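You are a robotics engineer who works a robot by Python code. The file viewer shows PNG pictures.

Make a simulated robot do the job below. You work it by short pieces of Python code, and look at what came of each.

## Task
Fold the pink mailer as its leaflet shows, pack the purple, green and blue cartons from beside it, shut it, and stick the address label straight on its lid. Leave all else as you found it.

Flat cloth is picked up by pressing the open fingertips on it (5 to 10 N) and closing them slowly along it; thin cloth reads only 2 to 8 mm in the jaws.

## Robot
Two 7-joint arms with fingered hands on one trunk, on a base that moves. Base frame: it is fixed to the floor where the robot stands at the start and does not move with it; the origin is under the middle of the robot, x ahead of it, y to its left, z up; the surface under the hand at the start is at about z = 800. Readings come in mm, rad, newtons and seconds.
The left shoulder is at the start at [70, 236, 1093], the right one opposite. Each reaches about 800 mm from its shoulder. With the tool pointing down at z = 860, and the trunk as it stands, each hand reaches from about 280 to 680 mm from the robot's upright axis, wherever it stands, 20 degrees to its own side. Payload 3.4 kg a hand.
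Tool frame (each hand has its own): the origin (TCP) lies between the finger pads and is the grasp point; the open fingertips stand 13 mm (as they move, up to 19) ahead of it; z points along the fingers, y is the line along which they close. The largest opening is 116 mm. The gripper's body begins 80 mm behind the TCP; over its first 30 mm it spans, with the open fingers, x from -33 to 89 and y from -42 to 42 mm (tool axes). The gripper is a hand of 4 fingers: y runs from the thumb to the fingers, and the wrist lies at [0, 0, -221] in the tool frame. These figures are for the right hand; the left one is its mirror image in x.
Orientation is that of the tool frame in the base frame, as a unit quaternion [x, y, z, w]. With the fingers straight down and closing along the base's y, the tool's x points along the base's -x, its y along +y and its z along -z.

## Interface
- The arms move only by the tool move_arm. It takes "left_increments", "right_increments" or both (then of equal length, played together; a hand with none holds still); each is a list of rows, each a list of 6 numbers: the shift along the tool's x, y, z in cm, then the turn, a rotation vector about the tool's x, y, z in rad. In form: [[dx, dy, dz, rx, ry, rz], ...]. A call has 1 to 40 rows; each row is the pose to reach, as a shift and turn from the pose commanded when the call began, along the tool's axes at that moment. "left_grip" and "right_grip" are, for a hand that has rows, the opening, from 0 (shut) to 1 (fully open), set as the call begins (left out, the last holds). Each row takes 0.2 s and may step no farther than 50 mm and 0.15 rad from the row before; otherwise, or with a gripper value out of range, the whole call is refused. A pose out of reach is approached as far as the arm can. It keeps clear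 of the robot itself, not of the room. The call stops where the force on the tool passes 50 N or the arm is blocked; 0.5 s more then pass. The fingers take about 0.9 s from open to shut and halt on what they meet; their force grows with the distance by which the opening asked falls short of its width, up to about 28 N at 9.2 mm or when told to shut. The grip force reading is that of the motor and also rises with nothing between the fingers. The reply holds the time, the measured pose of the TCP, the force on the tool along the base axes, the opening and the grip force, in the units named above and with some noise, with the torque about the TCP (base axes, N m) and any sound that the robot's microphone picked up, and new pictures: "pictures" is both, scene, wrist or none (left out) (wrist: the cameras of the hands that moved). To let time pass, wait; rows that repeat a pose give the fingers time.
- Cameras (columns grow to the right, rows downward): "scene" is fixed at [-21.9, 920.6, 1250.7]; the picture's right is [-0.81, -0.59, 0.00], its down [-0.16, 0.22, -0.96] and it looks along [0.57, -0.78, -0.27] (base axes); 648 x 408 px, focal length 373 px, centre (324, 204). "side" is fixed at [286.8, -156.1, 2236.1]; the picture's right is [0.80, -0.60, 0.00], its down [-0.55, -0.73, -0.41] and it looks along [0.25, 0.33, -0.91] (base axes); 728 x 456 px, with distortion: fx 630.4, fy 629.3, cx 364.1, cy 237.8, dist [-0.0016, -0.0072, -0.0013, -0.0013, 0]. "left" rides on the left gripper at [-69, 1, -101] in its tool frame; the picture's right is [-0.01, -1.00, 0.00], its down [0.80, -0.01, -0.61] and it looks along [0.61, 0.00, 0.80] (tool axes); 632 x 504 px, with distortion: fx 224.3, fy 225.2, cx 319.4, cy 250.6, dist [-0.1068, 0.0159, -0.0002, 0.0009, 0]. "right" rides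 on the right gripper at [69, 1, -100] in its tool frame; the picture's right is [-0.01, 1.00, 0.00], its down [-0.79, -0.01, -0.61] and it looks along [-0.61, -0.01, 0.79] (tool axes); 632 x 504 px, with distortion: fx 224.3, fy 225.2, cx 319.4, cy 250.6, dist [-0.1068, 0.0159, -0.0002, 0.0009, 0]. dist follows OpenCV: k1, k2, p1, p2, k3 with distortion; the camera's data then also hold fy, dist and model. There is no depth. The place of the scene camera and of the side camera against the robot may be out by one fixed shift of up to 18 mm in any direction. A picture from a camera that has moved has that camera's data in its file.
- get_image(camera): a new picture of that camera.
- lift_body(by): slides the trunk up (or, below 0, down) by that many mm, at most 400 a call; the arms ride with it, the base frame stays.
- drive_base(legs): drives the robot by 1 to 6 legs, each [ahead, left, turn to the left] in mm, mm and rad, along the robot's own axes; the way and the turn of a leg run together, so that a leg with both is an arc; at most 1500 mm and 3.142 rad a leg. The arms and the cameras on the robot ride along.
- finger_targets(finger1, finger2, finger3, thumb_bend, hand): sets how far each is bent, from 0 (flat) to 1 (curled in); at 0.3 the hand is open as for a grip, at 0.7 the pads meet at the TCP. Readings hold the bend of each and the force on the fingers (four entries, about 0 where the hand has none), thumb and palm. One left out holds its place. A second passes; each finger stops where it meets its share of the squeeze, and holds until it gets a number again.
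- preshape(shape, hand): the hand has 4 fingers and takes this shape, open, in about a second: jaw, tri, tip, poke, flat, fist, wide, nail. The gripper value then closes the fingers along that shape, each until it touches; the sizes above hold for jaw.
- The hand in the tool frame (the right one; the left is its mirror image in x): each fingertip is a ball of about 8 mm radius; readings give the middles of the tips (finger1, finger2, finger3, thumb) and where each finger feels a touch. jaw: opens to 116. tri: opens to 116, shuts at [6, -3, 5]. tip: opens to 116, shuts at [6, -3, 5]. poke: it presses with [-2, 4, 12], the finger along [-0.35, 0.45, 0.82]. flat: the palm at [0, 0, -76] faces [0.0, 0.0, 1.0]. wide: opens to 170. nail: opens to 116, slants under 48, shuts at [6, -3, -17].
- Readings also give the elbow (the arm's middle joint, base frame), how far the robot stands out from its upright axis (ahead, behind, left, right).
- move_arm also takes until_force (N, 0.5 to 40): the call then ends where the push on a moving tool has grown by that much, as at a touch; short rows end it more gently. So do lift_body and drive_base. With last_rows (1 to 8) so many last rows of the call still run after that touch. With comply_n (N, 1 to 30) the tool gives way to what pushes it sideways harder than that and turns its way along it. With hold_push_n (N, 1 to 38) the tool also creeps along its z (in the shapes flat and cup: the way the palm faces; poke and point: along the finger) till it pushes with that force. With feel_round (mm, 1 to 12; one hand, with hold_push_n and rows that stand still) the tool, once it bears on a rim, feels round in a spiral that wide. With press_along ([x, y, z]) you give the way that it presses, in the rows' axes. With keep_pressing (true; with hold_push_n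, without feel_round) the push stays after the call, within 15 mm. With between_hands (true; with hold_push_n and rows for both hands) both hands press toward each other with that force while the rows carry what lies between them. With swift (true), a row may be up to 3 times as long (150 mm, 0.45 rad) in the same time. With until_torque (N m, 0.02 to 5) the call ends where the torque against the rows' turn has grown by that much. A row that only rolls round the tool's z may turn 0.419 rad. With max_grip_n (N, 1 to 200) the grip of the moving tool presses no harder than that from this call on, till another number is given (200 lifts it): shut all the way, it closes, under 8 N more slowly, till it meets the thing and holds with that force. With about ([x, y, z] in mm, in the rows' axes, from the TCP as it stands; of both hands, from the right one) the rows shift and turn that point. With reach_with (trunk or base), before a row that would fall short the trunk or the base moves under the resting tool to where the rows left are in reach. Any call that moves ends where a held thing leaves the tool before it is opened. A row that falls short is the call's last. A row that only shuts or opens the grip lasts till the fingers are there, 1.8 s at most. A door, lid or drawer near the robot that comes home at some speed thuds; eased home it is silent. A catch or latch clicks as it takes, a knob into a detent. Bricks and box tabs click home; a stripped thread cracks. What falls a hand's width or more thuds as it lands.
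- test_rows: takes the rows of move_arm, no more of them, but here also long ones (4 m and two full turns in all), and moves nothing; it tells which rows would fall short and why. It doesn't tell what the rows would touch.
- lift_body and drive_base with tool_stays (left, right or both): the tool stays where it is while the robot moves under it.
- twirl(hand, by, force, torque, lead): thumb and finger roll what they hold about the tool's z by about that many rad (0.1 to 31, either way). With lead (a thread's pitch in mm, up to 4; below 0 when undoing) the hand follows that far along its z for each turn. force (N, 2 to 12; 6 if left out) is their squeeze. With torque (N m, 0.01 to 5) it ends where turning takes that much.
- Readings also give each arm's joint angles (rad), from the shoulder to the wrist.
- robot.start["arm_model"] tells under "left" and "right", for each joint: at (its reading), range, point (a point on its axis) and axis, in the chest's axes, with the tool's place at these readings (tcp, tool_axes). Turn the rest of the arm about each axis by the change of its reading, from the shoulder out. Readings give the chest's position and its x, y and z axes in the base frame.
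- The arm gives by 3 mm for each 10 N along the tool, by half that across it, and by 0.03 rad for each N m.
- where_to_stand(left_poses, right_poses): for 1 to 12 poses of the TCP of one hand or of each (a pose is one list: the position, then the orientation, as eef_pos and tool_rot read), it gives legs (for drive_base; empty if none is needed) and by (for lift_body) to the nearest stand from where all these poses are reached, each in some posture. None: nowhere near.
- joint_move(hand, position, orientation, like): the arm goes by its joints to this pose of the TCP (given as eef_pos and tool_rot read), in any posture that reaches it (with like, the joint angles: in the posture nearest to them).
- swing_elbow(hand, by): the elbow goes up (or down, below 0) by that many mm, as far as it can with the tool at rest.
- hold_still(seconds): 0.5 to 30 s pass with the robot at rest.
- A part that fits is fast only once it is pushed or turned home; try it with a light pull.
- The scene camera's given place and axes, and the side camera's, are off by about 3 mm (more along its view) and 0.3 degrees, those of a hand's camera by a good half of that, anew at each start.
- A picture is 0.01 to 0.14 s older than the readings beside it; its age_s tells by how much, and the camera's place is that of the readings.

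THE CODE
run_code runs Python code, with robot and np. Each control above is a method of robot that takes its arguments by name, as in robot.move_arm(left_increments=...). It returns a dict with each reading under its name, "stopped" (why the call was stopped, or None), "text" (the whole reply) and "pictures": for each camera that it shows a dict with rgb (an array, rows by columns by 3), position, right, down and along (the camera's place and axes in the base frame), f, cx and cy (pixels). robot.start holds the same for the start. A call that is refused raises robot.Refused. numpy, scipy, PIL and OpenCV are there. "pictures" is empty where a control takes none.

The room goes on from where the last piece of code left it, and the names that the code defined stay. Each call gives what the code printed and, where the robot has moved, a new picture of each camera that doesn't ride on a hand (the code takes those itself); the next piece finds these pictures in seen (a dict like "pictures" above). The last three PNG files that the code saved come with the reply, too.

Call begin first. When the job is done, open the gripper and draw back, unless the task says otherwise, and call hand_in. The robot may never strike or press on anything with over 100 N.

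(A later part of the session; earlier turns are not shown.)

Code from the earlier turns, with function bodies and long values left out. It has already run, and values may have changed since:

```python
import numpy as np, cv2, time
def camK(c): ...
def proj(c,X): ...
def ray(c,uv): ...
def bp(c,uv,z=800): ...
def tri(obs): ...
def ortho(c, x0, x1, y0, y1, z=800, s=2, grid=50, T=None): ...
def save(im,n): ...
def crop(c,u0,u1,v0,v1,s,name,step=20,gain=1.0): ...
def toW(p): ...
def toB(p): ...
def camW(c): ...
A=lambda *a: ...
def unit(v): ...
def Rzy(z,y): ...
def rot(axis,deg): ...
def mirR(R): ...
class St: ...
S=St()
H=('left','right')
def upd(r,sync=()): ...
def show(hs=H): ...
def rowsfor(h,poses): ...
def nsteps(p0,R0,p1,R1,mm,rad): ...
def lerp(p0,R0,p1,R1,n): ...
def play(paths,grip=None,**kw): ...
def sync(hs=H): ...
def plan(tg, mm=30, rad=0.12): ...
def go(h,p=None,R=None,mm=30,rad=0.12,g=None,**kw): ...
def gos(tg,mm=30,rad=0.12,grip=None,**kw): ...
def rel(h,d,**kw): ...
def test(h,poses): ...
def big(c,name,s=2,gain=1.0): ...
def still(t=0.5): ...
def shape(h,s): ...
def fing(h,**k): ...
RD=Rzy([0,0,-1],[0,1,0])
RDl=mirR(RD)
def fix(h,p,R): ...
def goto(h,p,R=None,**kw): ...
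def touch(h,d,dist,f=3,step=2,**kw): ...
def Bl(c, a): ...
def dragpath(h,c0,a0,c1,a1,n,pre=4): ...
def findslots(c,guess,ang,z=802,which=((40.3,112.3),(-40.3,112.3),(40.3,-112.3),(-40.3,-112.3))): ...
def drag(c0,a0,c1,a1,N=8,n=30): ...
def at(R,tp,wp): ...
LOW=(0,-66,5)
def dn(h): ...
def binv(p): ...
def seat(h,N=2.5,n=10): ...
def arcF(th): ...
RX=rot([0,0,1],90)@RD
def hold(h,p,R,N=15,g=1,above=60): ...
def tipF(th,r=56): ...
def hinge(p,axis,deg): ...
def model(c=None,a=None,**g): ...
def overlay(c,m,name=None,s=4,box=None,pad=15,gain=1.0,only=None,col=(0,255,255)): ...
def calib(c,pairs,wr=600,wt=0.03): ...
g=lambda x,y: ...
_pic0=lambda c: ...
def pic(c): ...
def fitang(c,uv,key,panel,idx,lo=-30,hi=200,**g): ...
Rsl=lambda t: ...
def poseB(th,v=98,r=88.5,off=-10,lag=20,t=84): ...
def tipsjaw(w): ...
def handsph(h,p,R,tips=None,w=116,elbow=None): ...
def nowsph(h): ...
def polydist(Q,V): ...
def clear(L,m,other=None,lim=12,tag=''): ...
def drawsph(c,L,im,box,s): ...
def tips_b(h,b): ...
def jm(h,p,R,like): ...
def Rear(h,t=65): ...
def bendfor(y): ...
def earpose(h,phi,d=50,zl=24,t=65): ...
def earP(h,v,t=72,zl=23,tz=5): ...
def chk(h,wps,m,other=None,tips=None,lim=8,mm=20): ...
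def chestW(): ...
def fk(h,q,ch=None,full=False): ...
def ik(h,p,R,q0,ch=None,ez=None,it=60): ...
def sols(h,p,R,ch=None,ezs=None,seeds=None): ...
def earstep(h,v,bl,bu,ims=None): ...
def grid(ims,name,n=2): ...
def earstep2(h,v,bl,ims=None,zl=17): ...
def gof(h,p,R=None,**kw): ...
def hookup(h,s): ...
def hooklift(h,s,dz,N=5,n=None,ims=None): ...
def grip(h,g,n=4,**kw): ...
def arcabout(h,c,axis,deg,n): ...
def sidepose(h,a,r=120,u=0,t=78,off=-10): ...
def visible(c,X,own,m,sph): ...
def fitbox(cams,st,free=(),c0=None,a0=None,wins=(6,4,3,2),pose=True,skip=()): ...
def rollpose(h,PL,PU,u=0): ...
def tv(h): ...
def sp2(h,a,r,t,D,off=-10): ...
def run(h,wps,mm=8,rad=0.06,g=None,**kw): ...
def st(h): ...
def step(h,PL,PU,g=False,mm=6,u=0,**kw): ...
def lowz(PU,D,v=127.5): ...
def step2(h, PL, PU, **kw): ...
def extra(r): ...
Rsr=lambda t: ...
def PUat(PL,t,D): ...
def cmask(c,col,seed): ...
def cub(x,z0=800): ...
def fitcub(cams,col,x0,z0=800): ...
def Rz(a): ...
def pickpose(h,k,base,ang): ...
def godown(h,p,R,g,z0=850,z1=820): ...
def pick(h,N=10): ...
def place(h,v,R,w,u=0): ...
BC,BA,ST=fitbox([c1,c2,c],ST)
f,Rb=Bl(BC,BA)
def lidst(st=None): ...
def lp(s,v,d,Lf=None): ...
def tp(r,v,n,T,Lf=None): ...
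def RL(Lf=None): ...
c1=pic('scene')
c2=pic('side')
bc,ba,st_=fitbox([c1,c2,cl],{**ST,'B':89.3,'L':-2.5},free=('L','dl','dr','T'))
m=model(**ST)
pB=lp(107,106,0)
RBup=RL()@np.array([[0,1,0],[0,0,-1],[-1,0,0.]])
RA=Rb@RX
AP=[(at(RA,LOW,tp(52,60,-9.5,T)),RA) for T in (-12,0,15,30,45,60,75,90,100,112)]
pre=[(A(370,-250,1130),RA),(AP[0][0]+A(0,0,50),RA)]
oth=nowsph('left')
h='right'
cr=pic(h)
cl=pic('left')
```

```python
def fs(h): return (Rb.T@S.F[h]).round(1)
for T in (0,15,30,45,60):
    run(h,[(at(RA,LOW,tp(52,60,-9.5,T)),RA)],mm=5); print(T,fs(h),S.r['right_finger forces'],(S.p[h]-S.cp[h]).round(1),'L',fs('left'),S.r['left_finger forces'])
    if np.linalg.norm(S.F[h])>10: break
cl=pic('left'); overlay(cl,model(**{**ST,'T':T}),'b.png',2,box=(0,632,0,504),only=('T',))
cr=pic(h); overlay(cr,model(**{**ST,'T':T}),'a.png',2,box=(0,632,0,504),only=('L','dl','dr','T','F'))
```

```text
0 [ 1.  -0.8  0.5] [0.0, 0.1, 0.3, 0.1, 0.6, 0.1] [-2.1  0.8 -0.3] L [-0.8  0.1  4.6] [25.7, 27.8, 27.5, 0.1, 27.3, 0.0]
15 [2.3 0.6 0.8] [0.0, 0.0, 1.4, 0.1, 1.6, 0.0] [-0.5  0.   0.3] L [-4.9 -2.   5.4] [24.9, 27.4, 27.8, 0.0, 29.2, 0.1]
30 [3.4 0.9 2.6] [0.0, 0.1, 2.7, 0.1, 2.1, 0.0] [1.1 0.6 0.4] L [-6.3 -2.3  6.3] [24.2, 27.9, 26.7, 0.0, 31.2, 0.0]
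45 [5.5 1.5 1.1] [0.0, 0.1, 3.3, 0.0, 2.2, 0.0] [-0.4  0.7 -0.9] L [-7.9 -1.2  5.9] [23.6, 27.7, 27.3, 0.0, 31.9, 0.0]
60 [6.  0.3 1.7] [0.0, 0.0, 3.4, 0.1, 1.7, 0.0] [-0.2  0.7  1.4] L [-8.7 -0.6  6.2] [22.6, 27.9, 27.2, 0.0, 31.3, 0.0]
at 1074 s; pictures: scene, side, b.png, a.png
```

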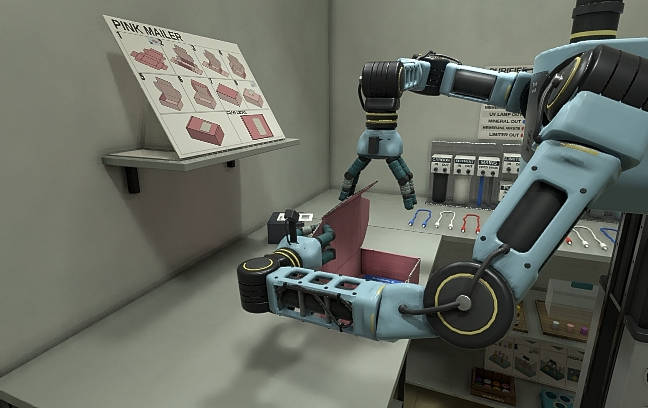

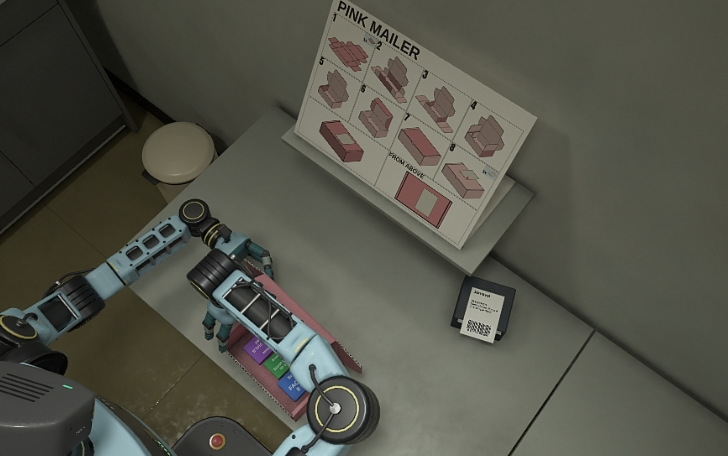

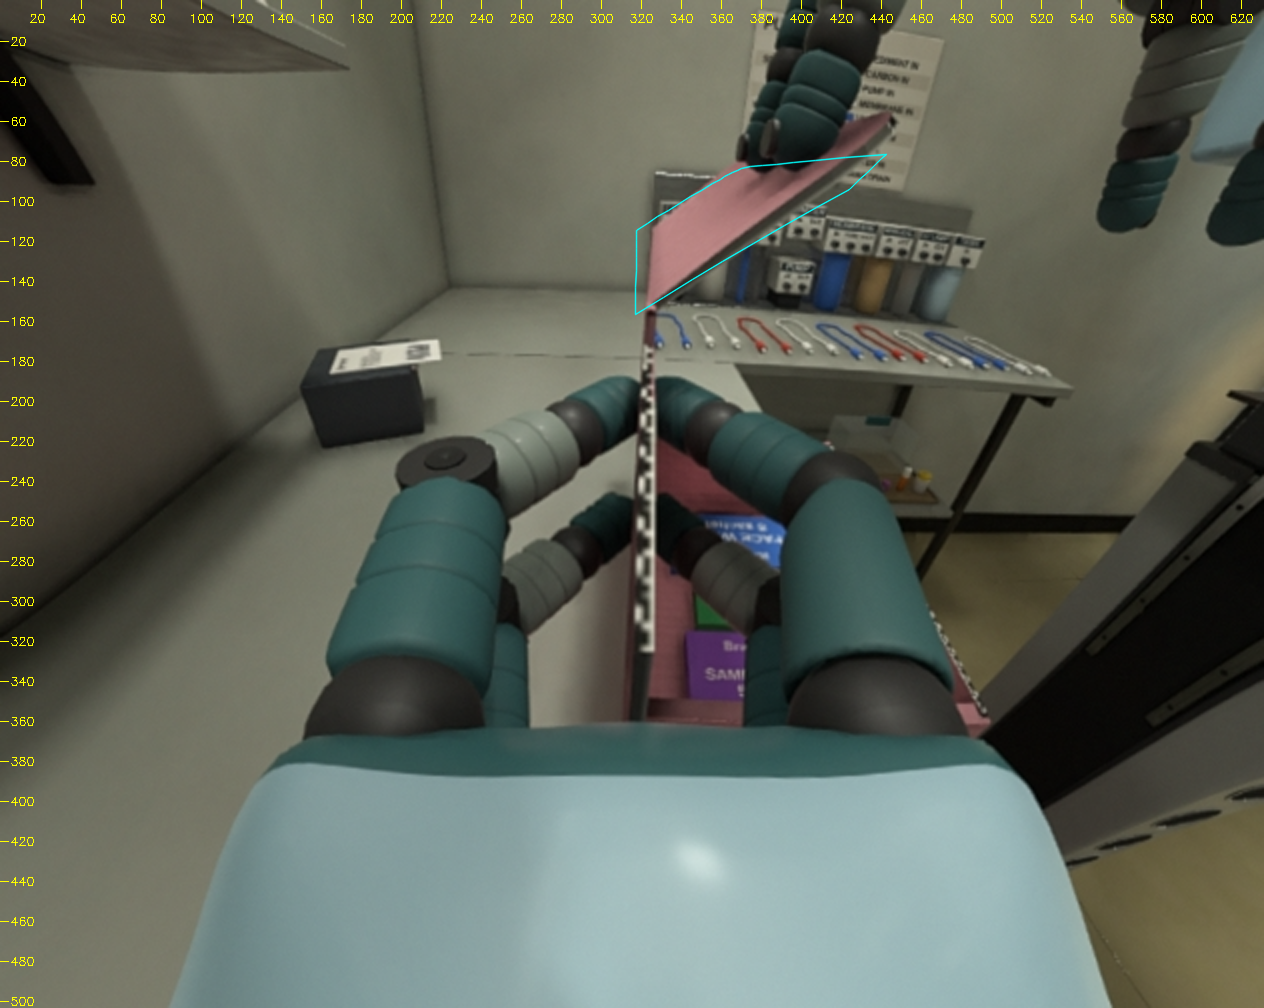

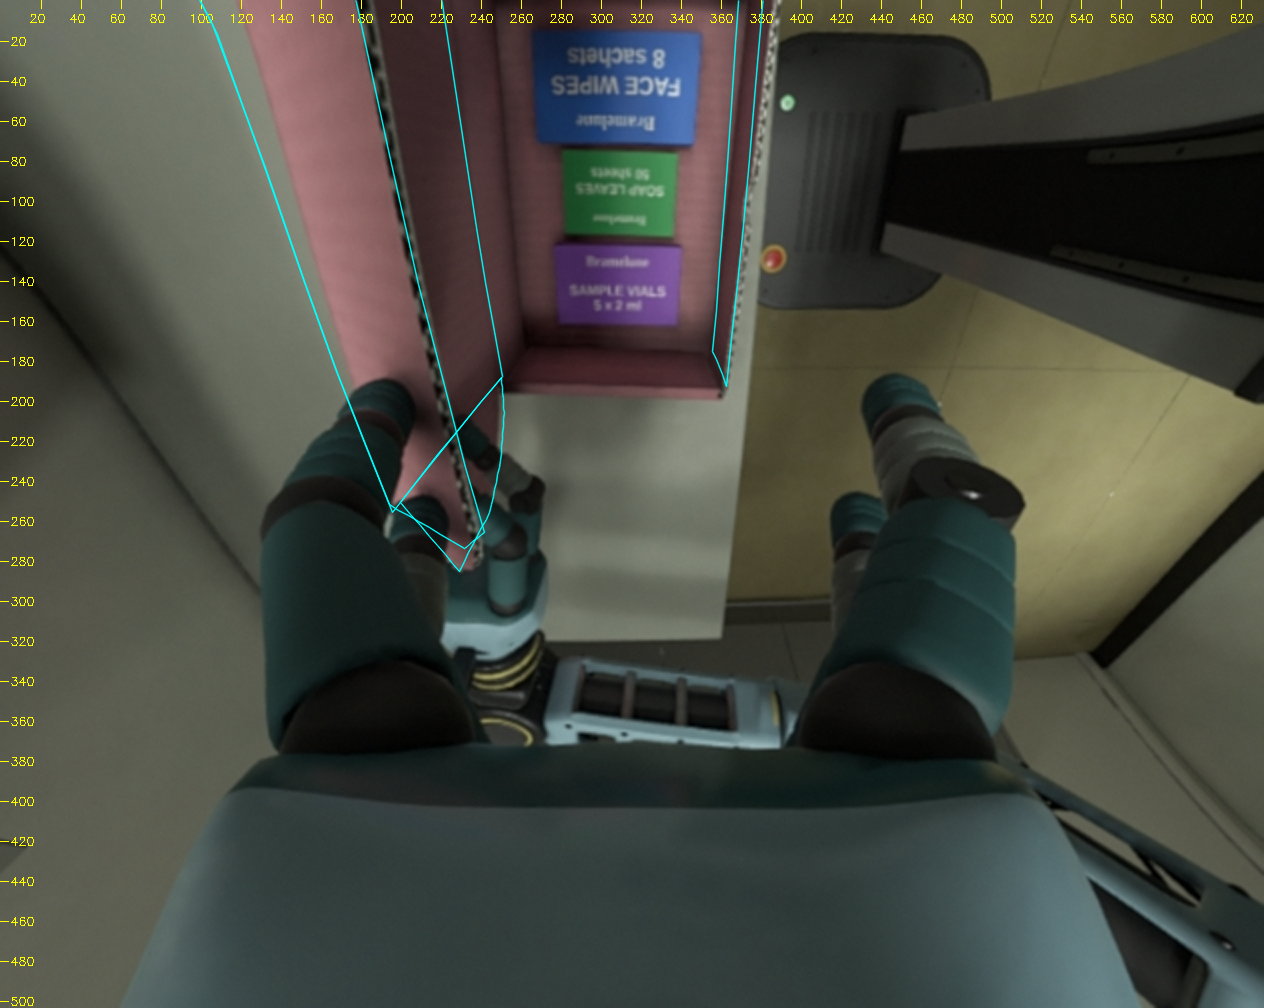

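```python
for T in (75,90,102):
    run(h,[(at(RA,LOW,tp(54,60,-9.5,T)),RA)],mm=5); print(T,fs(h),S.r['right_finger forces'],(S.p[h]-S.cp[h]).round(1),'L',fs('left'),S.r['left_finger forces'])
    if np.linalg.norm(S.F[h])>11: break
cl=pic('left'); cr=pic(h); c1=pic('scene'); c2=pic('side')
bc,ba,st_=fitbox([c1,c2,cl,cr],{**ST,'T':T-4},free=('L','T'),wins=(10,6,4,3,2)); mm_=model(bc,ba,**st_)
overlay(cl,mm_,'b.png',3,box=(260,560,40,300),only=('T','L'))
overlay(cr,mm_,'a.png',2,box=(0,632,0,504),only=('L','dl','dr','T','F'))
```

```text
75 [4.5 0.8 2.3] [0.0, 0.0, 3.0, 0.1, 1.4, 0.1] [-0.9  0.4  1.3] L [-5.6 -1.3  6.4] [23.7, 28.2, 26.7, 0.0, 30.7, 0.0]
90 [3.2 0.1 3.9] [0.0, 0.0, 2.5, 0.0, 1.4, 0.1] [0.2 1.  1.3] L [-4.7 -0.7  5.9] [24.0, 29.3, 27.5, 0.0, 29.9, 0.1]
102 [1.6 0.3 3.3] [0.1, 0.0, 1.6, 0.1, 2.2, 0.1] [-0.5  1.8  0.4] L [-2.6 -1.3  6.4] [24.2, 29.6, 27.5, 0.1, 29.0, 0.0]
fit [383.87  -5.5   -3.77] {'L': -0.6, 'T': 95.3} n [257, 247, 252, 337] med 0.61
at 1077 s; pictures: scene, side, b.png, a.png
```

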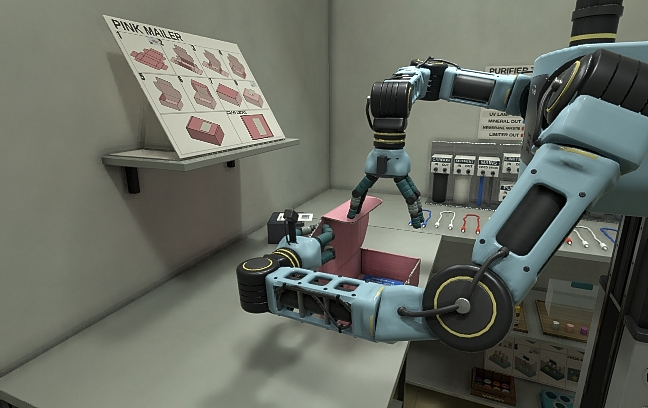

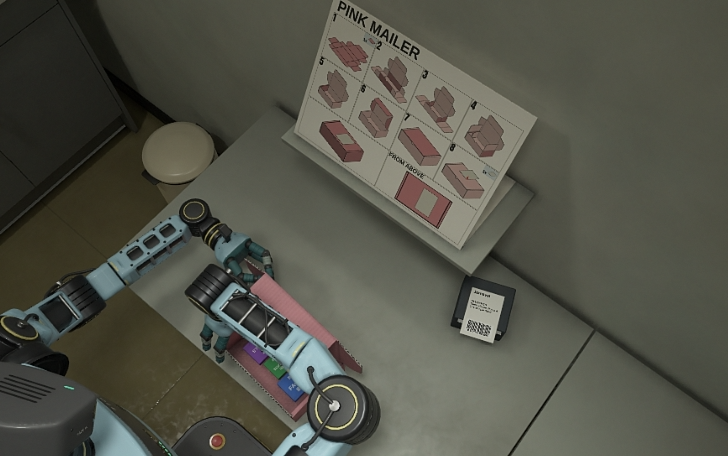

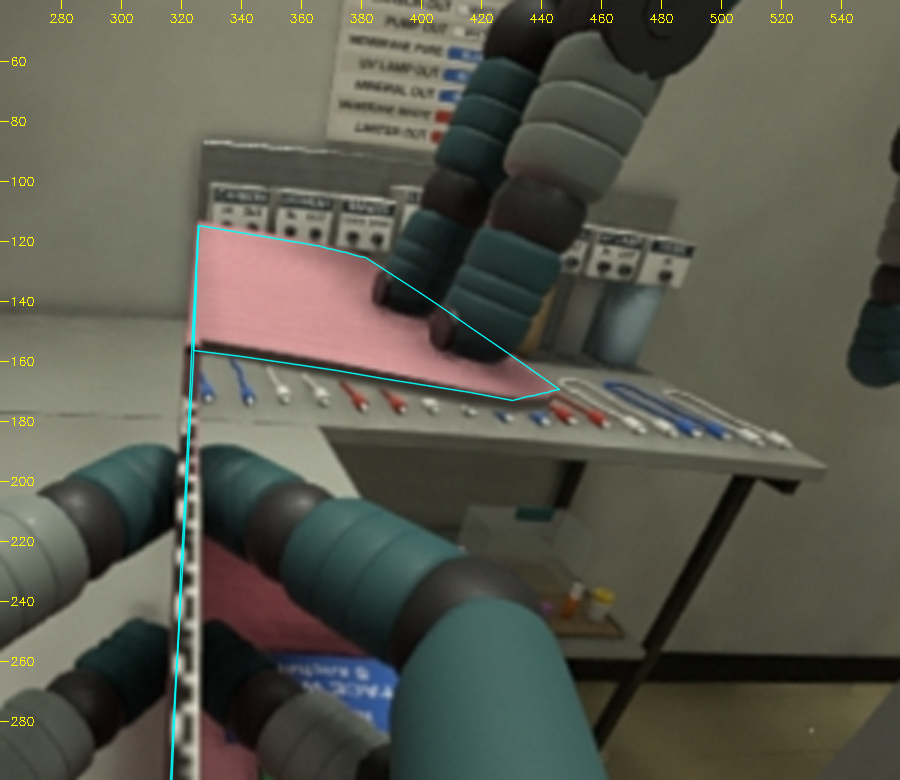

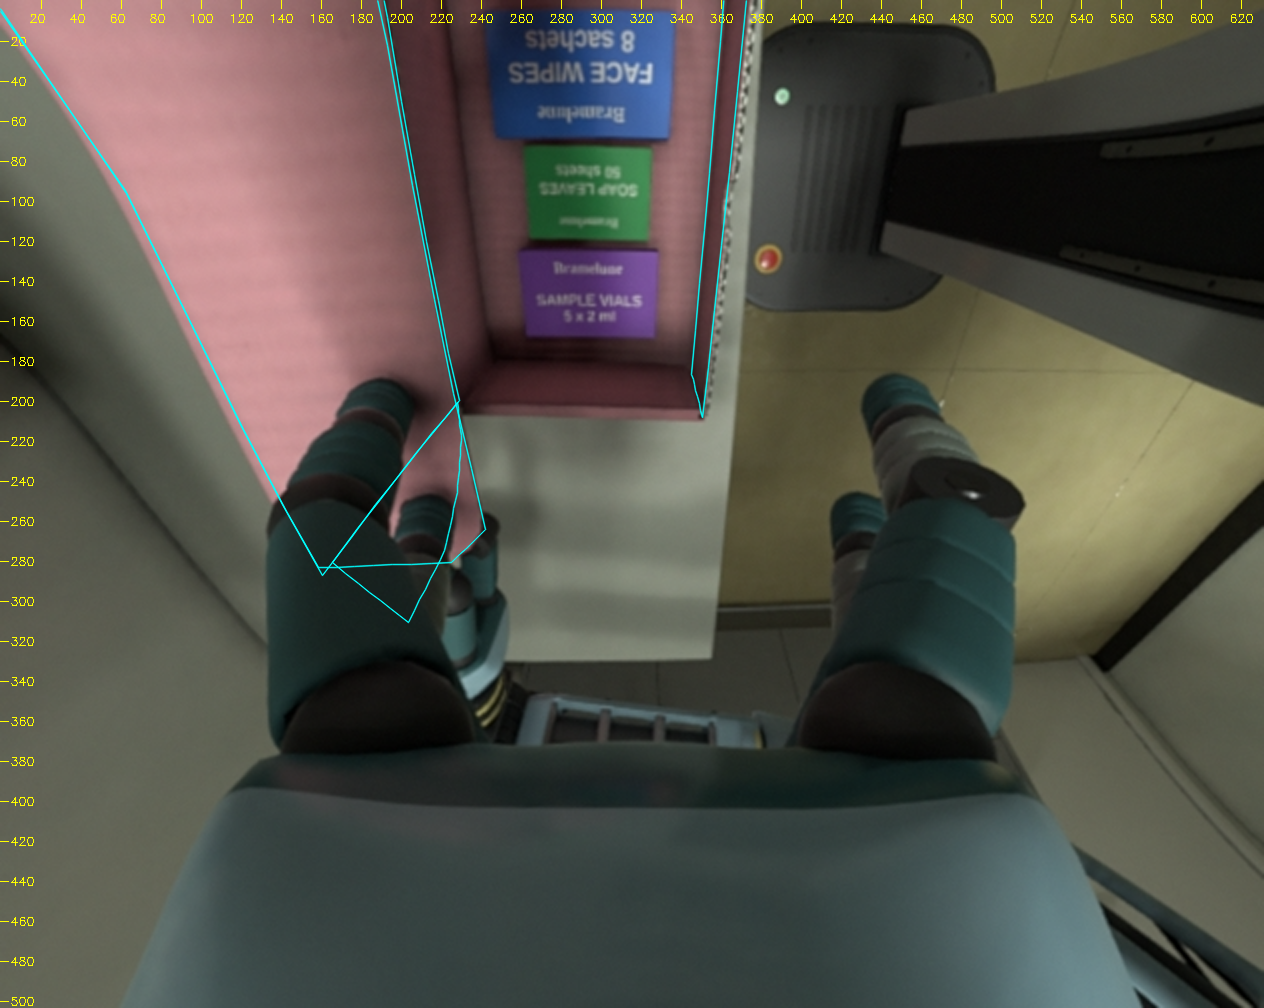

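```python
for T in (110,118):
    run(h,[(at(RA,LOW,tp(55,60,-9.5,T)),RA)],mm=4); print(T,fs(h),S.r['right_finger forces'],(S.p[h]-S.cp[h]).round(1),'L',fs('left'))
cl=pic('left'); cr=pic(h); c1=pic('scene'); c2=pic('side')
bc,ba,st_=fitbox([c1,c2,cl,cr],{**st_,'T':112},free=('L','T'),c0=bc,a0=ba,wins=(10,6,4,3,2)); mm_=model(bc,ba,**st_)
overlay(cl,mm_,'a.png',3,box=(260,560,40,300),only=('T','L'))
for T in (105,92,80,68):
    run(h,[(at(RA,LOW,tp(55,60,-9.5,T)),RA)],mm=4); print(T,fs(h),S.r['right_finger forces'])
gof(h,S.cp[h]+A(-10,0,45),mm=10)
cl=pic('left'); cr=pic(h); c1=pic('scene'); c2=pic('side')
bc,ba,st_=fitbox([c1,c2,cl,cr],{**st_,'T':78},free=('L','T'),c0=bc,a0=ba,wins=(12,6,4,3,2)); mm_=model(bc,ba,**st_)
overlay(cl,mm_,'b.png',3,box=(260,560,40,300),only=('T','L'))
```

```text
110 [1.3 1.  4.3] [0.0, 0.0, 1.1, 0.0, 2.9, 0.0] [-1.2  0.7  2.1] L [-1.6 -0.6  6.8]
118 [-0.7  0.2  4.8] [0.0, 0.0, 0.0, 0.0, 4.4, 0.0] [-1.8  0.   2.3] L [-1.  -1.6  4.2]
fit [381.89  -4.69  -3.59] {'L': -1.7, 'T': 113.9} n [254, 258, 247, 337] med 0.62
105 [-0.5 -0.7  1.3] [0.0, 0.0, 0.3, 0.0, 1.5, 0.1]
92 [0.6 0.6 1.4] [0.0, 0.1, 0.6, 0.0, 0.3, 0.0]
80 [-0.1  0.3  0.5] [0.0, 0.1, 0.2, 0.1, 0.1, 0.1]
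68 [ 0.2 -0.   0.1] [0.0, 0.0, 0.1, 0.1, 0.0, 0.0]
fit [381.96  -6.89  -3.22] {'L': -2.4, 'T': 75.1} n [296, 306, 266, 402] med 0.64
at 1085 s; pictures: scene, side, a.png, b.png
```

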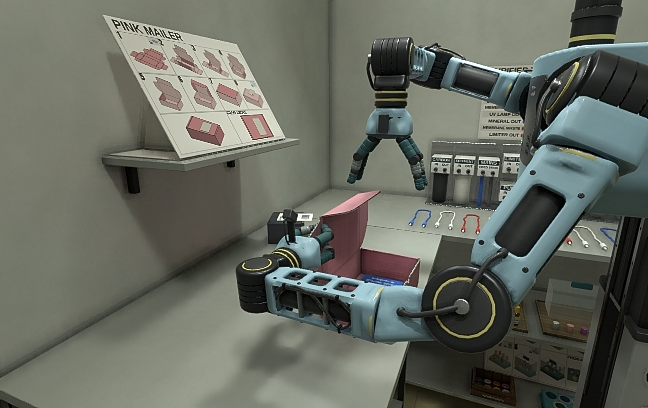

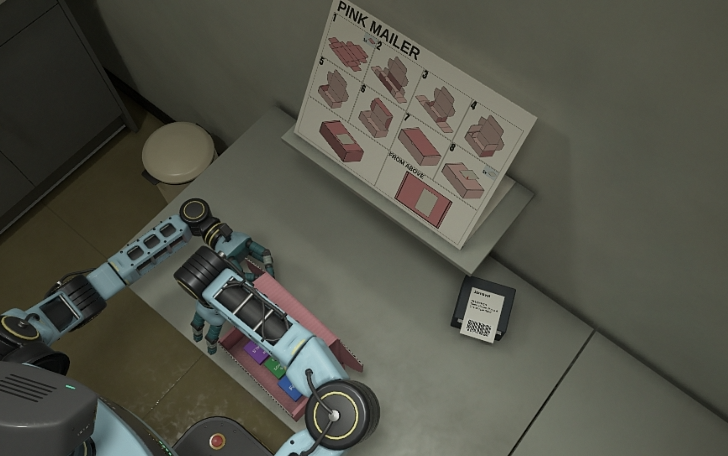

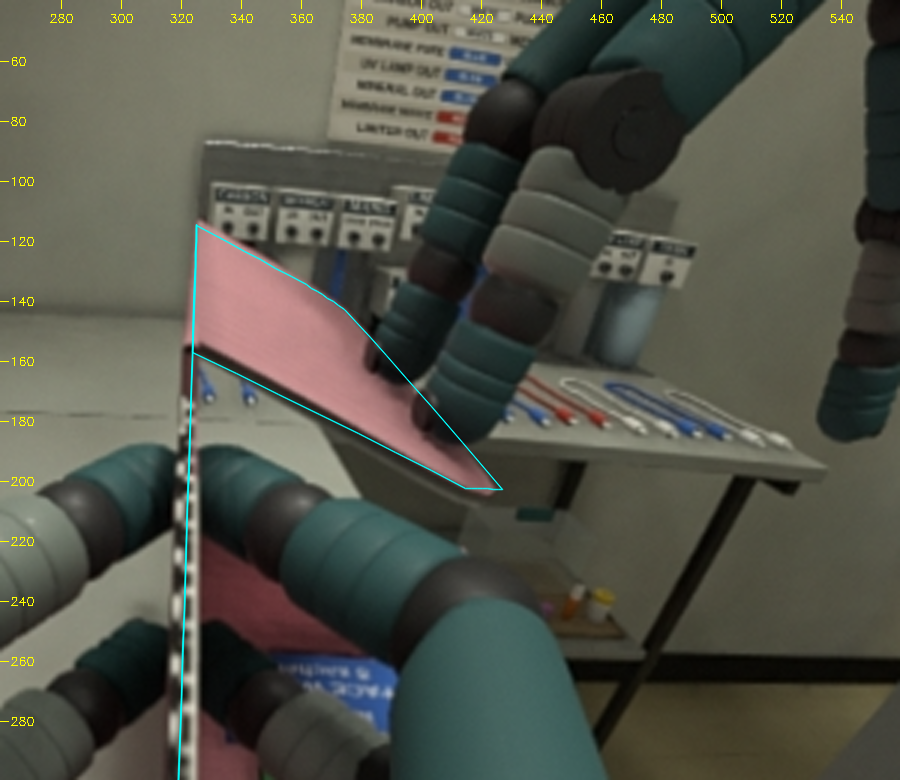

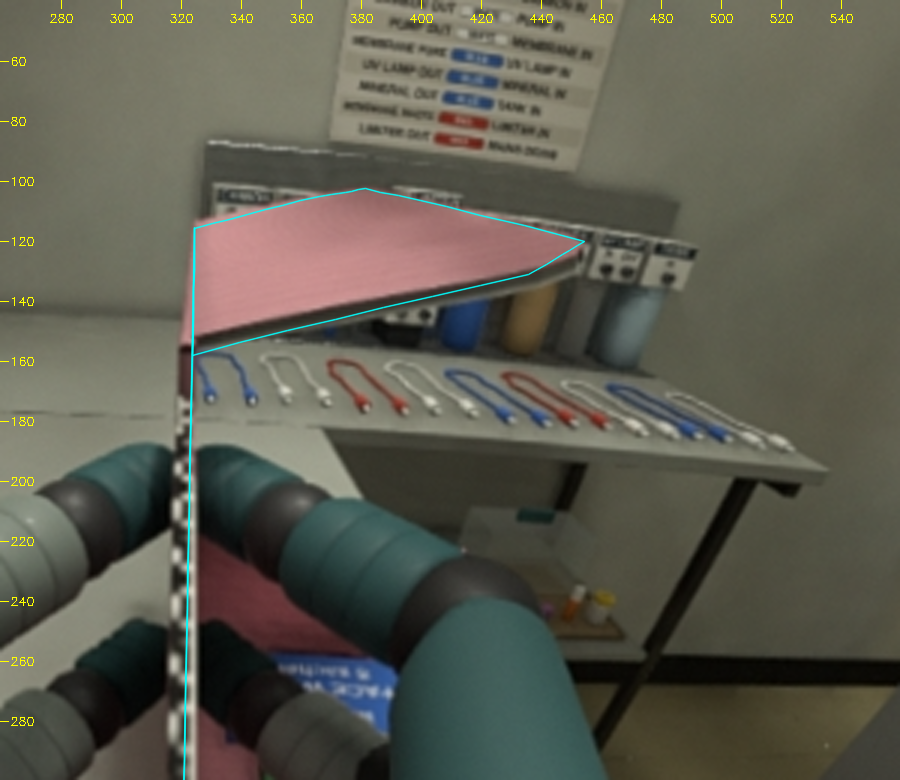

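```python
ST.update(T=75,L=-2.4); BC,BA=A(382,-7),-3.2; f,Rb=Bl(BC,BA)
h='left'
play({h:[(S.cp[h],S.cR[h])]*4},hold_push_n=1,press_along=dn(h))
grip(h,0.45,3); sync(h); gof(h,S.p[h]+Rb@A(0,110,0),mm=15); show(h)
gof('right',A(350,-200,1110)); gof('right',A(380,-330,1020),Rb@RD); show('right')
cl=pic('left'); c1=pic('scene'); c2=pic('side')
BC,BA,ST=fitbox([c1,c2,cl],ST,free=('L','T')); f,Rb=Bl(BC,BA); m=model(**ST); overlay(c2,m,'a.png',4,pad=30,only=('F','L','T','dl','dr','pl','pr'))
def dustpose(h,th,phi,d=48,s=94,Lf=None):
    sg=1 if h=='left' else -1; a=np.radians(th)
    R0=np.array([[0,1,0],[0,0,-1],[-1,0,0.]]) if sg==1 else np.array([[0,1,0],[0,0,1],[1,0,0.]])
    R=RL(Lf)@Rz(sg*phi)@R0
    return at(R,(0,0,5),lp(s,sg*(107+d*np.cos(a)),d*np.sin(a),Lf)),R
DP=[(0,0),(20,18),(40,35),(60,53),(80,70),(100,88),(115,101),(130,114)]
RH=Rb@rot([0,1,0],-15)@RDl; pH=at(RH,(0,0,5),f(-30,114.5,842)); print(RH.round(2))
oth=handsph('left',pH,RH,w=8); clear(oth,m,None,lim=20,tag='holder')
for th,ph in DP: clear(handsph('right',*dustpose('right',th,ph),w=2),model(**{**ST,'dr':th}),oth,lim=15,tag=str(th))
```

```text
left p [477.5 204.5 980.7] err [-0.8  0.6  0.8] z [-0.03 -1.    0.01] y [ 1.   -0.03 -0.06] F [-0.2  0.1  0.3] w 52.8 ff [0.0, 0.1, 0.0, 0.1, 0.0, 0.0]
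    q [ 0.46  0.55 -0.25  0.99  2.16 -1.72 -0.1 ] elb [ 189.  374. 1054.] bend [0.52, 0.52, 0.52, 0.51] t 1090.6
right p [ 379.6 -329.9 1017.9] err [-0.4  0.1 -2.1] z [-0.  0. -1.] y [0.05 1.   0.  ] F [ 0.3  0.3 -0.2] w 115.1 ff [0.0, 0.0, 0.0, 0.0, 0.1, 0.0]
    q [ 1.7   1.43 -1.75  2.13  1.56 -1.52 -0.83] elb [ 126. -501. 1259.] bend [0.3, 0.3, 0.29, 0.31] t 1097.5
fit [382.8   -6.89  -3.28] {'L': -2.1, 'T': 75.0} n [314, 566, 470] med 0.55
[[ 0.96 -0.06  0.26]
 [-0.06 -1.   -0.01]
 [ 0.26  0.   -0.97]]
holder tip1/il:-1 tip0/il:-1 tip2/sl:-1 tip3/sl:-1 tip2/eFl:2 tip3/eFl:2 mid1/il:2 mid0/il:3 mid2/sl:3 mid3/sl:3 tip1/eFl:4 tip0/eFl:4
0 tip1/dr:-0 tip0/dr:-0 tip3/dr:0 tip2/dr:0 mid1/dr:3 mid0/dr:3 mid3/dr:3 mid2/dr:3
20 tip0/dr:-0 tip1/dr:-0 tip2/dr:-0 tip3/dr:-0 mid2/dr:3 mid3/dr:3 mid0/dr:4 mid1/dr:4
40 tip1/dr:-0 tip0/dr:-0 tip3/dr:-0 tip2/dr:-0 mid3/dr:3 mid2/dr:3 mid1/dr:4 mid0/dr:4
60 tip0/dr:-0 tip1/dr:-0 tip2/dr:-0 tip3/dr:-0 mid2/dr:3 mid3/dr:3 mid0/dr:4 mid1/dr:4
80 tip1/dr:-0 tip0/dr:-0 tip3/dr:-0 tip2/dr:-0 mid3/dr:2 mid2/dr:2 mid1/dr:4 mid0/dr:4
100 tip3/dr:-0 tip2/dr:-0 tip1/dr:-0 tip0/dr:-0 mid3/dr:2 mid2/dr:2 mid1/dr:4 mid0/dr:4
115 tip2/dr:-0 tip3/dr:-0 tip0/dr:-0 tip1/dr:-0 mid2/dr:2 mid3/dr:2 mid0/dr:4 mid1/dr:4
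130 tip2/dr:-0 tip3/dr:-0 tip0/dr:-0 tip1/dr:-0 mid2/dr:2 mid3/dr:2 mid0/dr:4 mid1/dr:4
at 1097 s; pictures: scene, side, a.png
```

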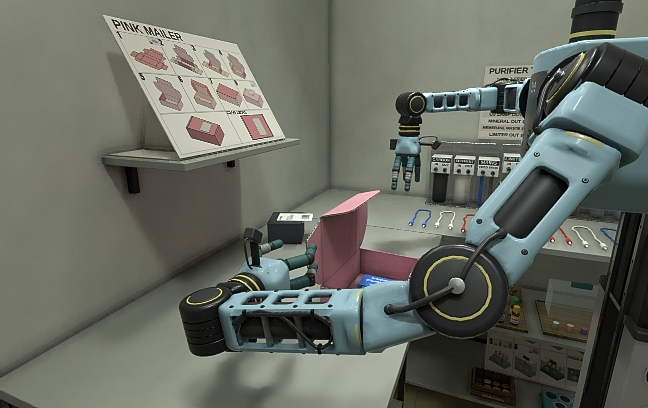

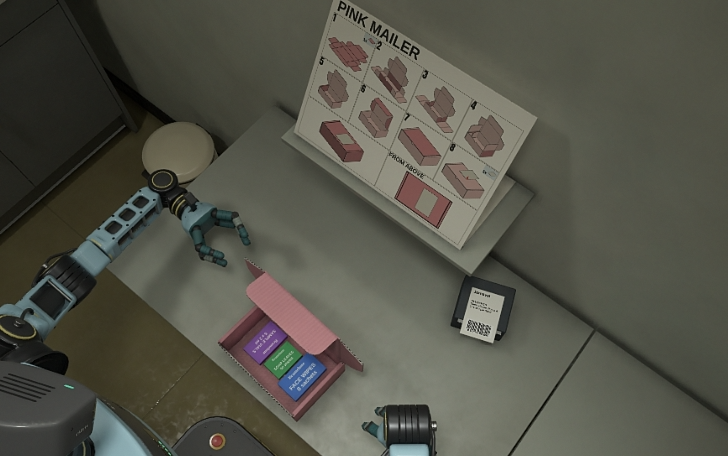

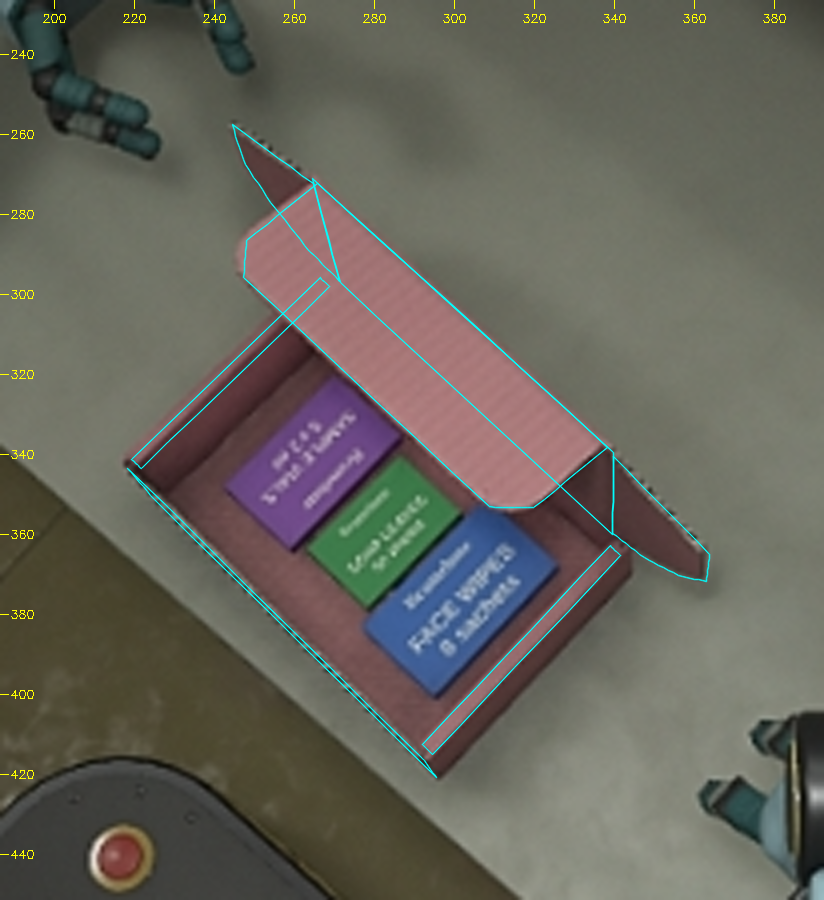

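```python
RHr=Rb@rot([0,1,0],-15)@RD; pHr=at(RHr,(0,0,5),f(-30,-114.5,842))
test('right',[(pHr+A(-15,0,70),RHr),(pHr,RHr)])
test('left',[dustpose('left',*x) for x in DP])
ch=chestW(); q=np.array(S.r['left_joint angles'])
for ez in (1000,1060,1120):
    qq=q.copy(); print('ez',ez)
    for x in DP:
        qq,e,el=ik('left',*dustpose('left',*x),qq,ch,ez); print(x,qq.round(2),round(e,3),el.round(0))
```

```text
every row is in reach
right fingertips at the last pose, as now bent (base frame): [[300.0, 166.0, 836.0], [336.0, 173.0, 846.0], [360.0, 42.0, 846.0], [324.0, 36.0, 837.0]]
left hand would fall short: row 8 (row 8: the arm would meet the robot's body; short by 7.0 mm and 0.105 rad; another posture of the arm reaches the last pose; with reach_with the robot looks for a place from which the rows are in reach)
left fingertips at the last pose, as now bent (base frame): [[352.0, 333.0, 990.0], [351.0, 332.0, 952.0], [389.0, 276.0, 951.0], [391.0, 275.0, 989.0]]
ez 1000
(0, 0) [ 0.39 -0.01  0.48  1.06  1.36 -2.01  0.03] 0.185 [ 172.  296. 1012.]
(20, 18) [ 0.26 -0.24  0.68  1.51  1.21 -1.95  0.04] 0.001 [ 150.  187. 1000.]
(40, 35) [ 0.02 -0.4   0.66  1.84  1.19 -1.73  0.04] 0.048 [ 87. 144. 997.]
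(60, 53) [-0.47 -0.12  0.17  2.08  1.47 -0.92  0.09] 0.001 [ -39.  206. 1000.]
(80, 70) [-0.59  0.2  -0.22  2.16  1.4  -0.12  0.22] 0.176 [ -91.  255. 1026.]
(100, 88) [-0.5   0.27 -0.57  2.12  1.62  0.55 -0.11] 0.064 [  -9.  338. 1010.]
(115, 101) [-0.46  0.04 -0.66  2.    1.42  0.75 -0.1 ] 0.0 [ -43.  228. 1000.]
(130, 114) [-0.39 -0.17 -0.7   1.8   1.27  0.98 -0.07] 0.0 [ -21.  171. 1000.]
ez 1060
(0, 0) [ 0.51  0.58 -0.53  1.01  2.32 -1.55 -0.19] 0.0 [ 196.  371. 1060.]
(20, 18) [ 0.15  0.79 -0.46  1.51  2.48 -1.05 -0.21] 0.0 [ 114.  420. 1060.]
(40, 35) [-0.2   0.81 -0.31  1.84  2.51 -0.62 -0.28] 0.0 [  48.  427. 1060.]
(60, 53) [-0.4   0.78 -0.34  2.08  2.86 -0.19 -0.89] 0.129 [   6.  420. 1060.]
(80, 70) [-0.63  0.41 -0.27  2.24  2.31  0.04 -0.57] 0.108 [ -69.  333. 1033.]
(100, 88) [-0.79 -0.4  -0.26  2.13  1.98 -0.17 -0.89] 0.008 [ -97.  121. 1059.]
(115, 101) [-0.75 -0.4  -0.38  1.93  2.86 -0.36 -2.5 ] 0.704 [ -91.  118. 1056.]
(130, 114) [-0.68 -0.4  -0.43  1.64  2.86 -0.76 -2.63] 0.959 [ -76.  117. 1047.]
ez 1120
(0, 0) [ 0.85  0.78 -1.33  1.01  2.86 -1.41 -0.46] 0.098 [ 225.  407. 1120.]
(20, 18) [ 0.51  1.03 -1.07  1.5   2.86 -0.94 -0.53] 0.164 [ 151.  455. 1120.]
(40, 35) [ 0.13  1.11 -0.81  1.81  2.86 -0.57 -0.83] 0.41 [  97.  470. 1120.]
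(60, 53) [-0.01  1.13 -0.87  1.86  2.86 -0.54 -1.62] 1.205 [  76.  472. 1118.]
(80, 70) [ 1.19  0.24 -2.57  0.72  2.86 -1.76 -3.  ] 3.011 [ 287.  324. 1130.]
(100, 88) [ 1.02  0.63 -2.14  2.13 -0.81 -1.71 -2.73] 0.0 [ 252.  376. 1120.]
(115, 101) [ 1.1   0.34 -2.17  2.   -0.51 -2.01 -2.66] 0.032 [ 288.  304. 1120.]
(130, 114) [ 1.11  0.12 -2.14  1.81 -0.23 -2.01 -2.58] 0.268 [ 298.  243. 1120.]
at 1097 s; pictures: scene, side
```

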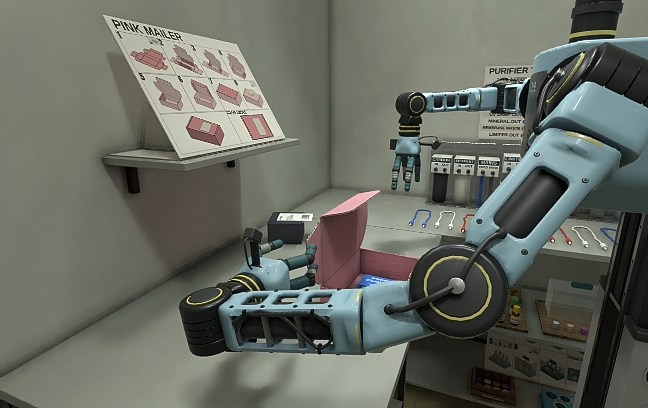

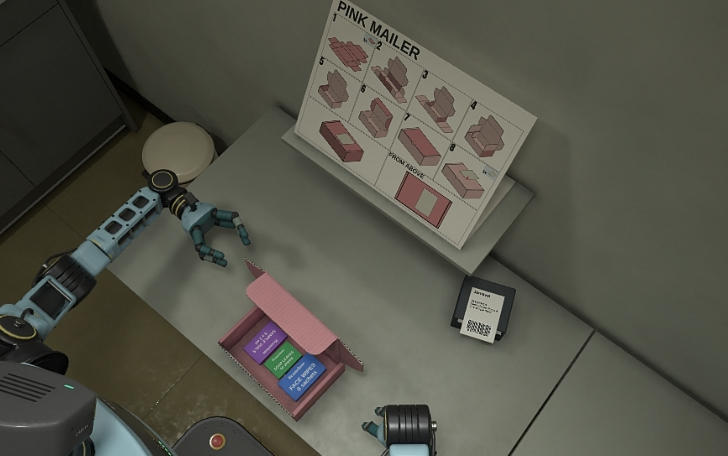

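```python
r=robot.drive_base(legs=[[-60,0,0]]); upd(r,sync=H); r=robot.lift_body(by=-50); upd(r,sync=H); print(chestW()[0]); 
def phi(th): return th*0.87
h='left'
go(h,dustpose(h,0,0,d=95)[0],dustpose(h,0,0)[1]); show(h)
test(h,[dustpose(h,t,phi(t)) for t in range(0,136,5)])
test('right',[(pHr+A(-15,0,70),RHr),(pHr,RHr)])
```

```text
[ -68.83   -0.55 1207.7 ]
left p [476.8 192.5 966.2] err [ 0.3 -2.6 -1.5] z [-0.07 -1.    0.  ] y [ 1.   -0.07 -0.04] F [ 0.5 -0.3  0.6] w 52.8 ff [0.0, 0.0, 0.0, 0.1, 0.0, 0.1]
    q [ 0.85  0.42 -0.35  0.52  2.06 -1.84 -0.18] elb [ 208.  340. 1062.] bend [0.52, 0.52, 0.52, 0.51] t 1101.7
every row is in reach
left fingertips at the last pose, as now bent (base frame): [[355.0, 331.0, 989.0], [353.0, 330.0, 951.0], [394.0, 276.0, 950.0], [396.0, 275.0, 988.0]]
every row is in reach
right fingertips at the last pose, as now bent (base frame): [[301.0, 166.0, 836.0], [337.0, 172.0, 846.0], [361.0, 41.0, 846.0], [325.0, 36.0, 837.0]]
at 1102 s; pictures: scene, side
```

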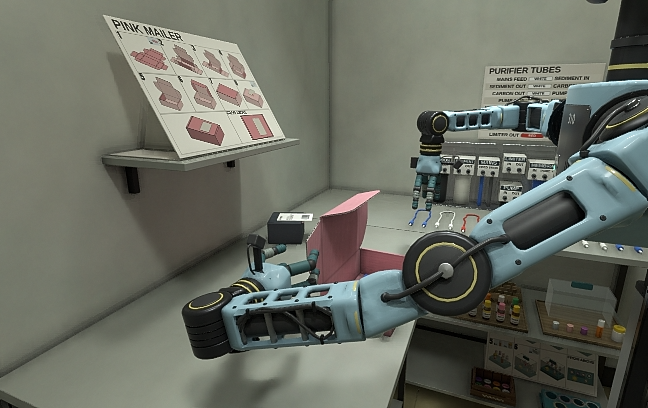

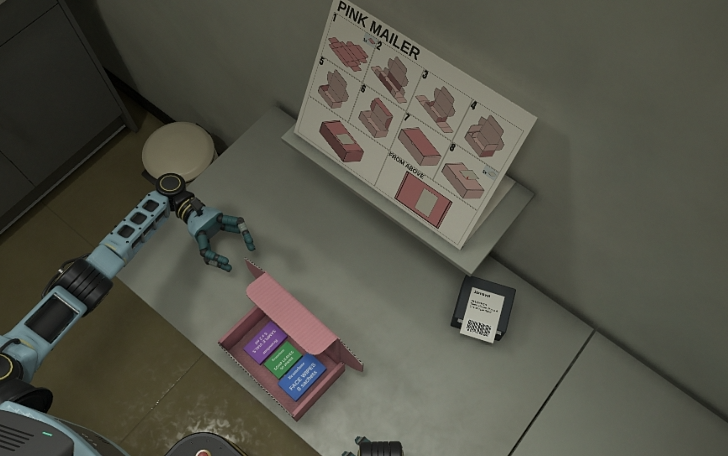

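```python
def holdwall(h,u=-30,N=14):
    sg=1 if h=='left' else -1; R=Rb@rot([0,1,0],-15)@(RDl if sg==1 else RD); p=at(R,(0,0,5),f(u,sg*114.5,842))
    up=p-R[:,2]*60
    d=chk(h,[(up-R[:,2]*30,R),(up,R)],m,nowsph('left' if h=='right' else 'right'),lim=12,tips=tipsjaw(41))
    if d<5: return
    gos({h:[(up-R[:,2]*30,R),(up,R)]},grip={h:0.35}); fix(h,up,R)
    r=go(h,p,R,mm=8,until_force=3)
    if r.get('stopped'): return
    fix(h,p,R); grip(h,0,6,max_grip_n=20)
    play({h:[(S.cp[h],S.cR[h])]*7},hold_push_n=N,press_along=dn(h),keep_pressing=True); st(h)
holdwall('right')
cl=pic('left'); c1=pic('scene'); c2=pic('side')
BC,BA,ST=fitbox([c1,c2,cl],ST,free=('L','dl')); f,Rb=Bl(BC,BA); m=model(**ST)
h='left'; goto(h,*dustpose(h,0,0,d=75),mm=10); goto(h,*dustpose(h,0,0),mm=6)
cl=pic('left'); overlay(cl,m,'a.png',2,box=(0,632,0,504),only=('L','dl','T','B','sl'))
```

```text
chk n=13: 
right F [ 1.8 -1.1 14.6] err [0. 0. 0.] w 6.6 ff [21.2, 19.7, 19.8, 0.0, 22.4, 0.0] tips [[-48.0, 104.4, 37.7], [-10.8, 104.2, 47.1], [-10.9, 123.5, 47.4], [-47.0, 123.4, 37.5]]
fit [383.26  -5.84  -3.2 ] {'L': -2.0, 'dl': 1.0} n [279, 436, 563] med 0.71
at 1115 s; pictures: scene, side, a.png
```

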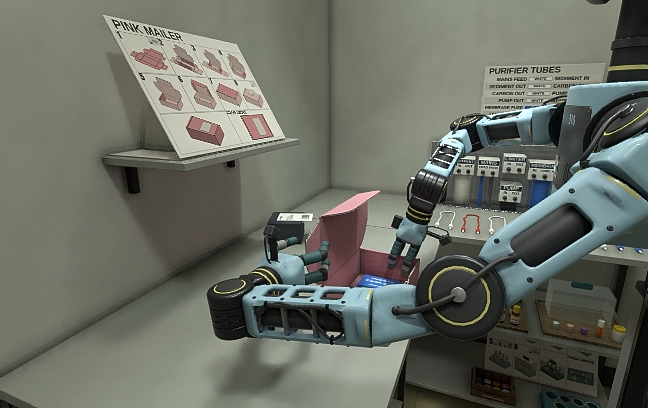

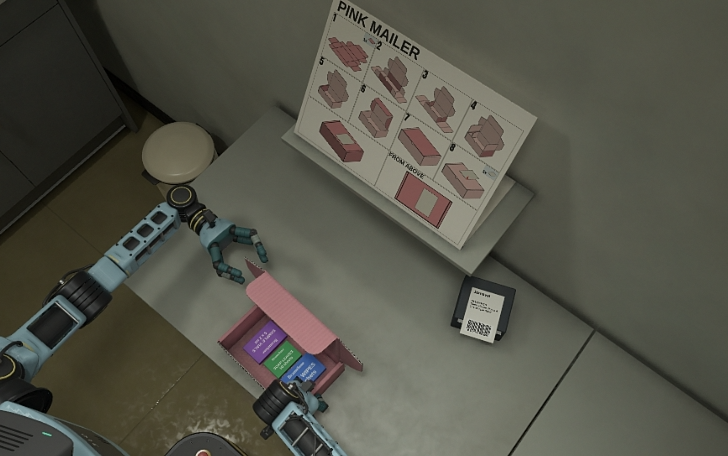

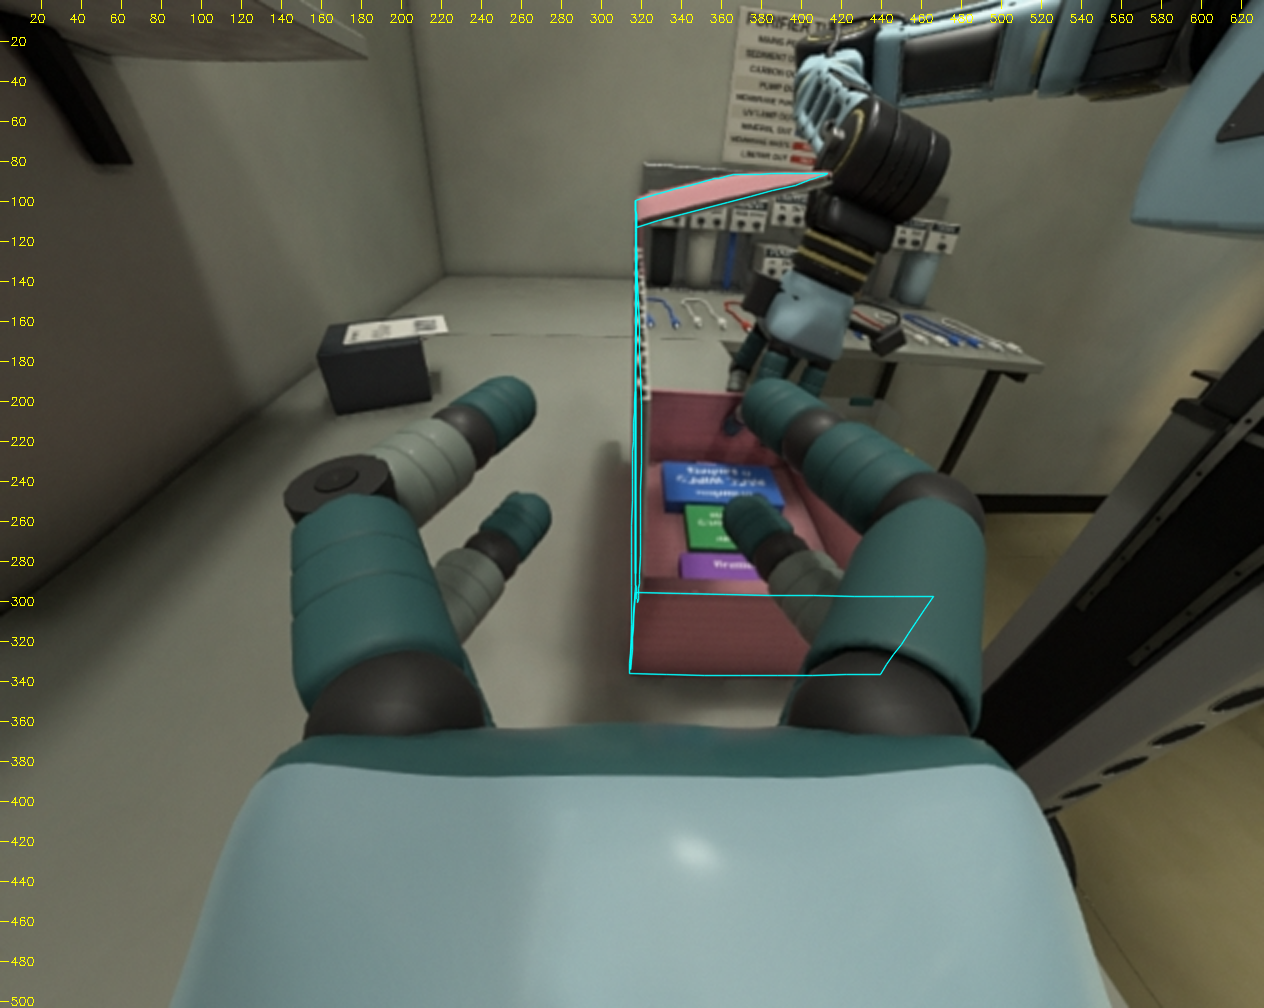

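```python
grip(h,0,6,max_grip_n=8); print(S.r[h+'_grip_width'],S.r[h+'_finger forces'],fs(h))
def swing(h,ths,lim=14,d=48):
    o='right' if h=='left' else 'left'
    for a,b in zip(ths[:-1],ths[1:]):
        n=max(1,int(abs(b-a)/4)); r=play({h:[dustpose(h,t,phi(t),d) for t in np.linspace(a,b,n+1)[1:]]})
        print(b,fs(h),S.r[h+'_finger forces'],(S.p[h]-S.cp[h]).round(1),'hold',fs(o),np.round(S.r[h+'_joint angles'],2))
        if r.get('stopped') or np.linalg.norm(S.F[h])>lim: return b
    return b
th=swing(h,[0,15,30,45,60])
cl=pic('left'); c2=pic('side'); mm_=model(**{**ST,'dl':th}); overlay(cl,mm_,'a.png',2,box=(0,632,0,504),only=('L','dl','T','B','sl')); overlay(c2,mm_,'b.png',4,pad=30,only=('F','L','T','dl','dr','pl','pr'))
```

```text
1.6 [7.0, 6.9, 8.2, 0.0, 6.2, 0.1] [-0.7 -0.9 -0.2]
15 [ 0.6  3.4 -0.5] [6.9, 9.1, 7.7, 0.0, 7.0, 0.0] [-0.1  0.6  1.8] hold [ 1.1 -2.5 13.2] [ 0.39  0.51 -0.22  1.27  2.1  -1.36  0.07]
30 [1.9 2.9 0.4] [7.1, 9.4, 6.4, 0.0, 7.7, 0.1] [0.2 1.6 0.4] hold [-0.9 -3.2 12.6] [ 0.12  0.53 -0.12  1.61  2.04 -1.05  0.16]
45 [0.3 3.9 1.2] [8.2, 8.3, 6.9, 0.0, 7.1, 0.0] [0.3 3.9 0.5] hold [ 0.1 -3.4 14.9] [-0.09  0.52 -0.08  1.86  1.91 -0.74  0.25]
60 [0.  4.2 0.9] [8.7, 8.3, 6.8, 0.0, 7.1, 0.0] [0.5 1.2 1.1] hold [ 0.  -3.8 14. ] [-0.23  0.56 -0.18  2.06  1.62 -0.35  0.48]
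at 1123 s; pictures: scene, side, a.png, b.png
```

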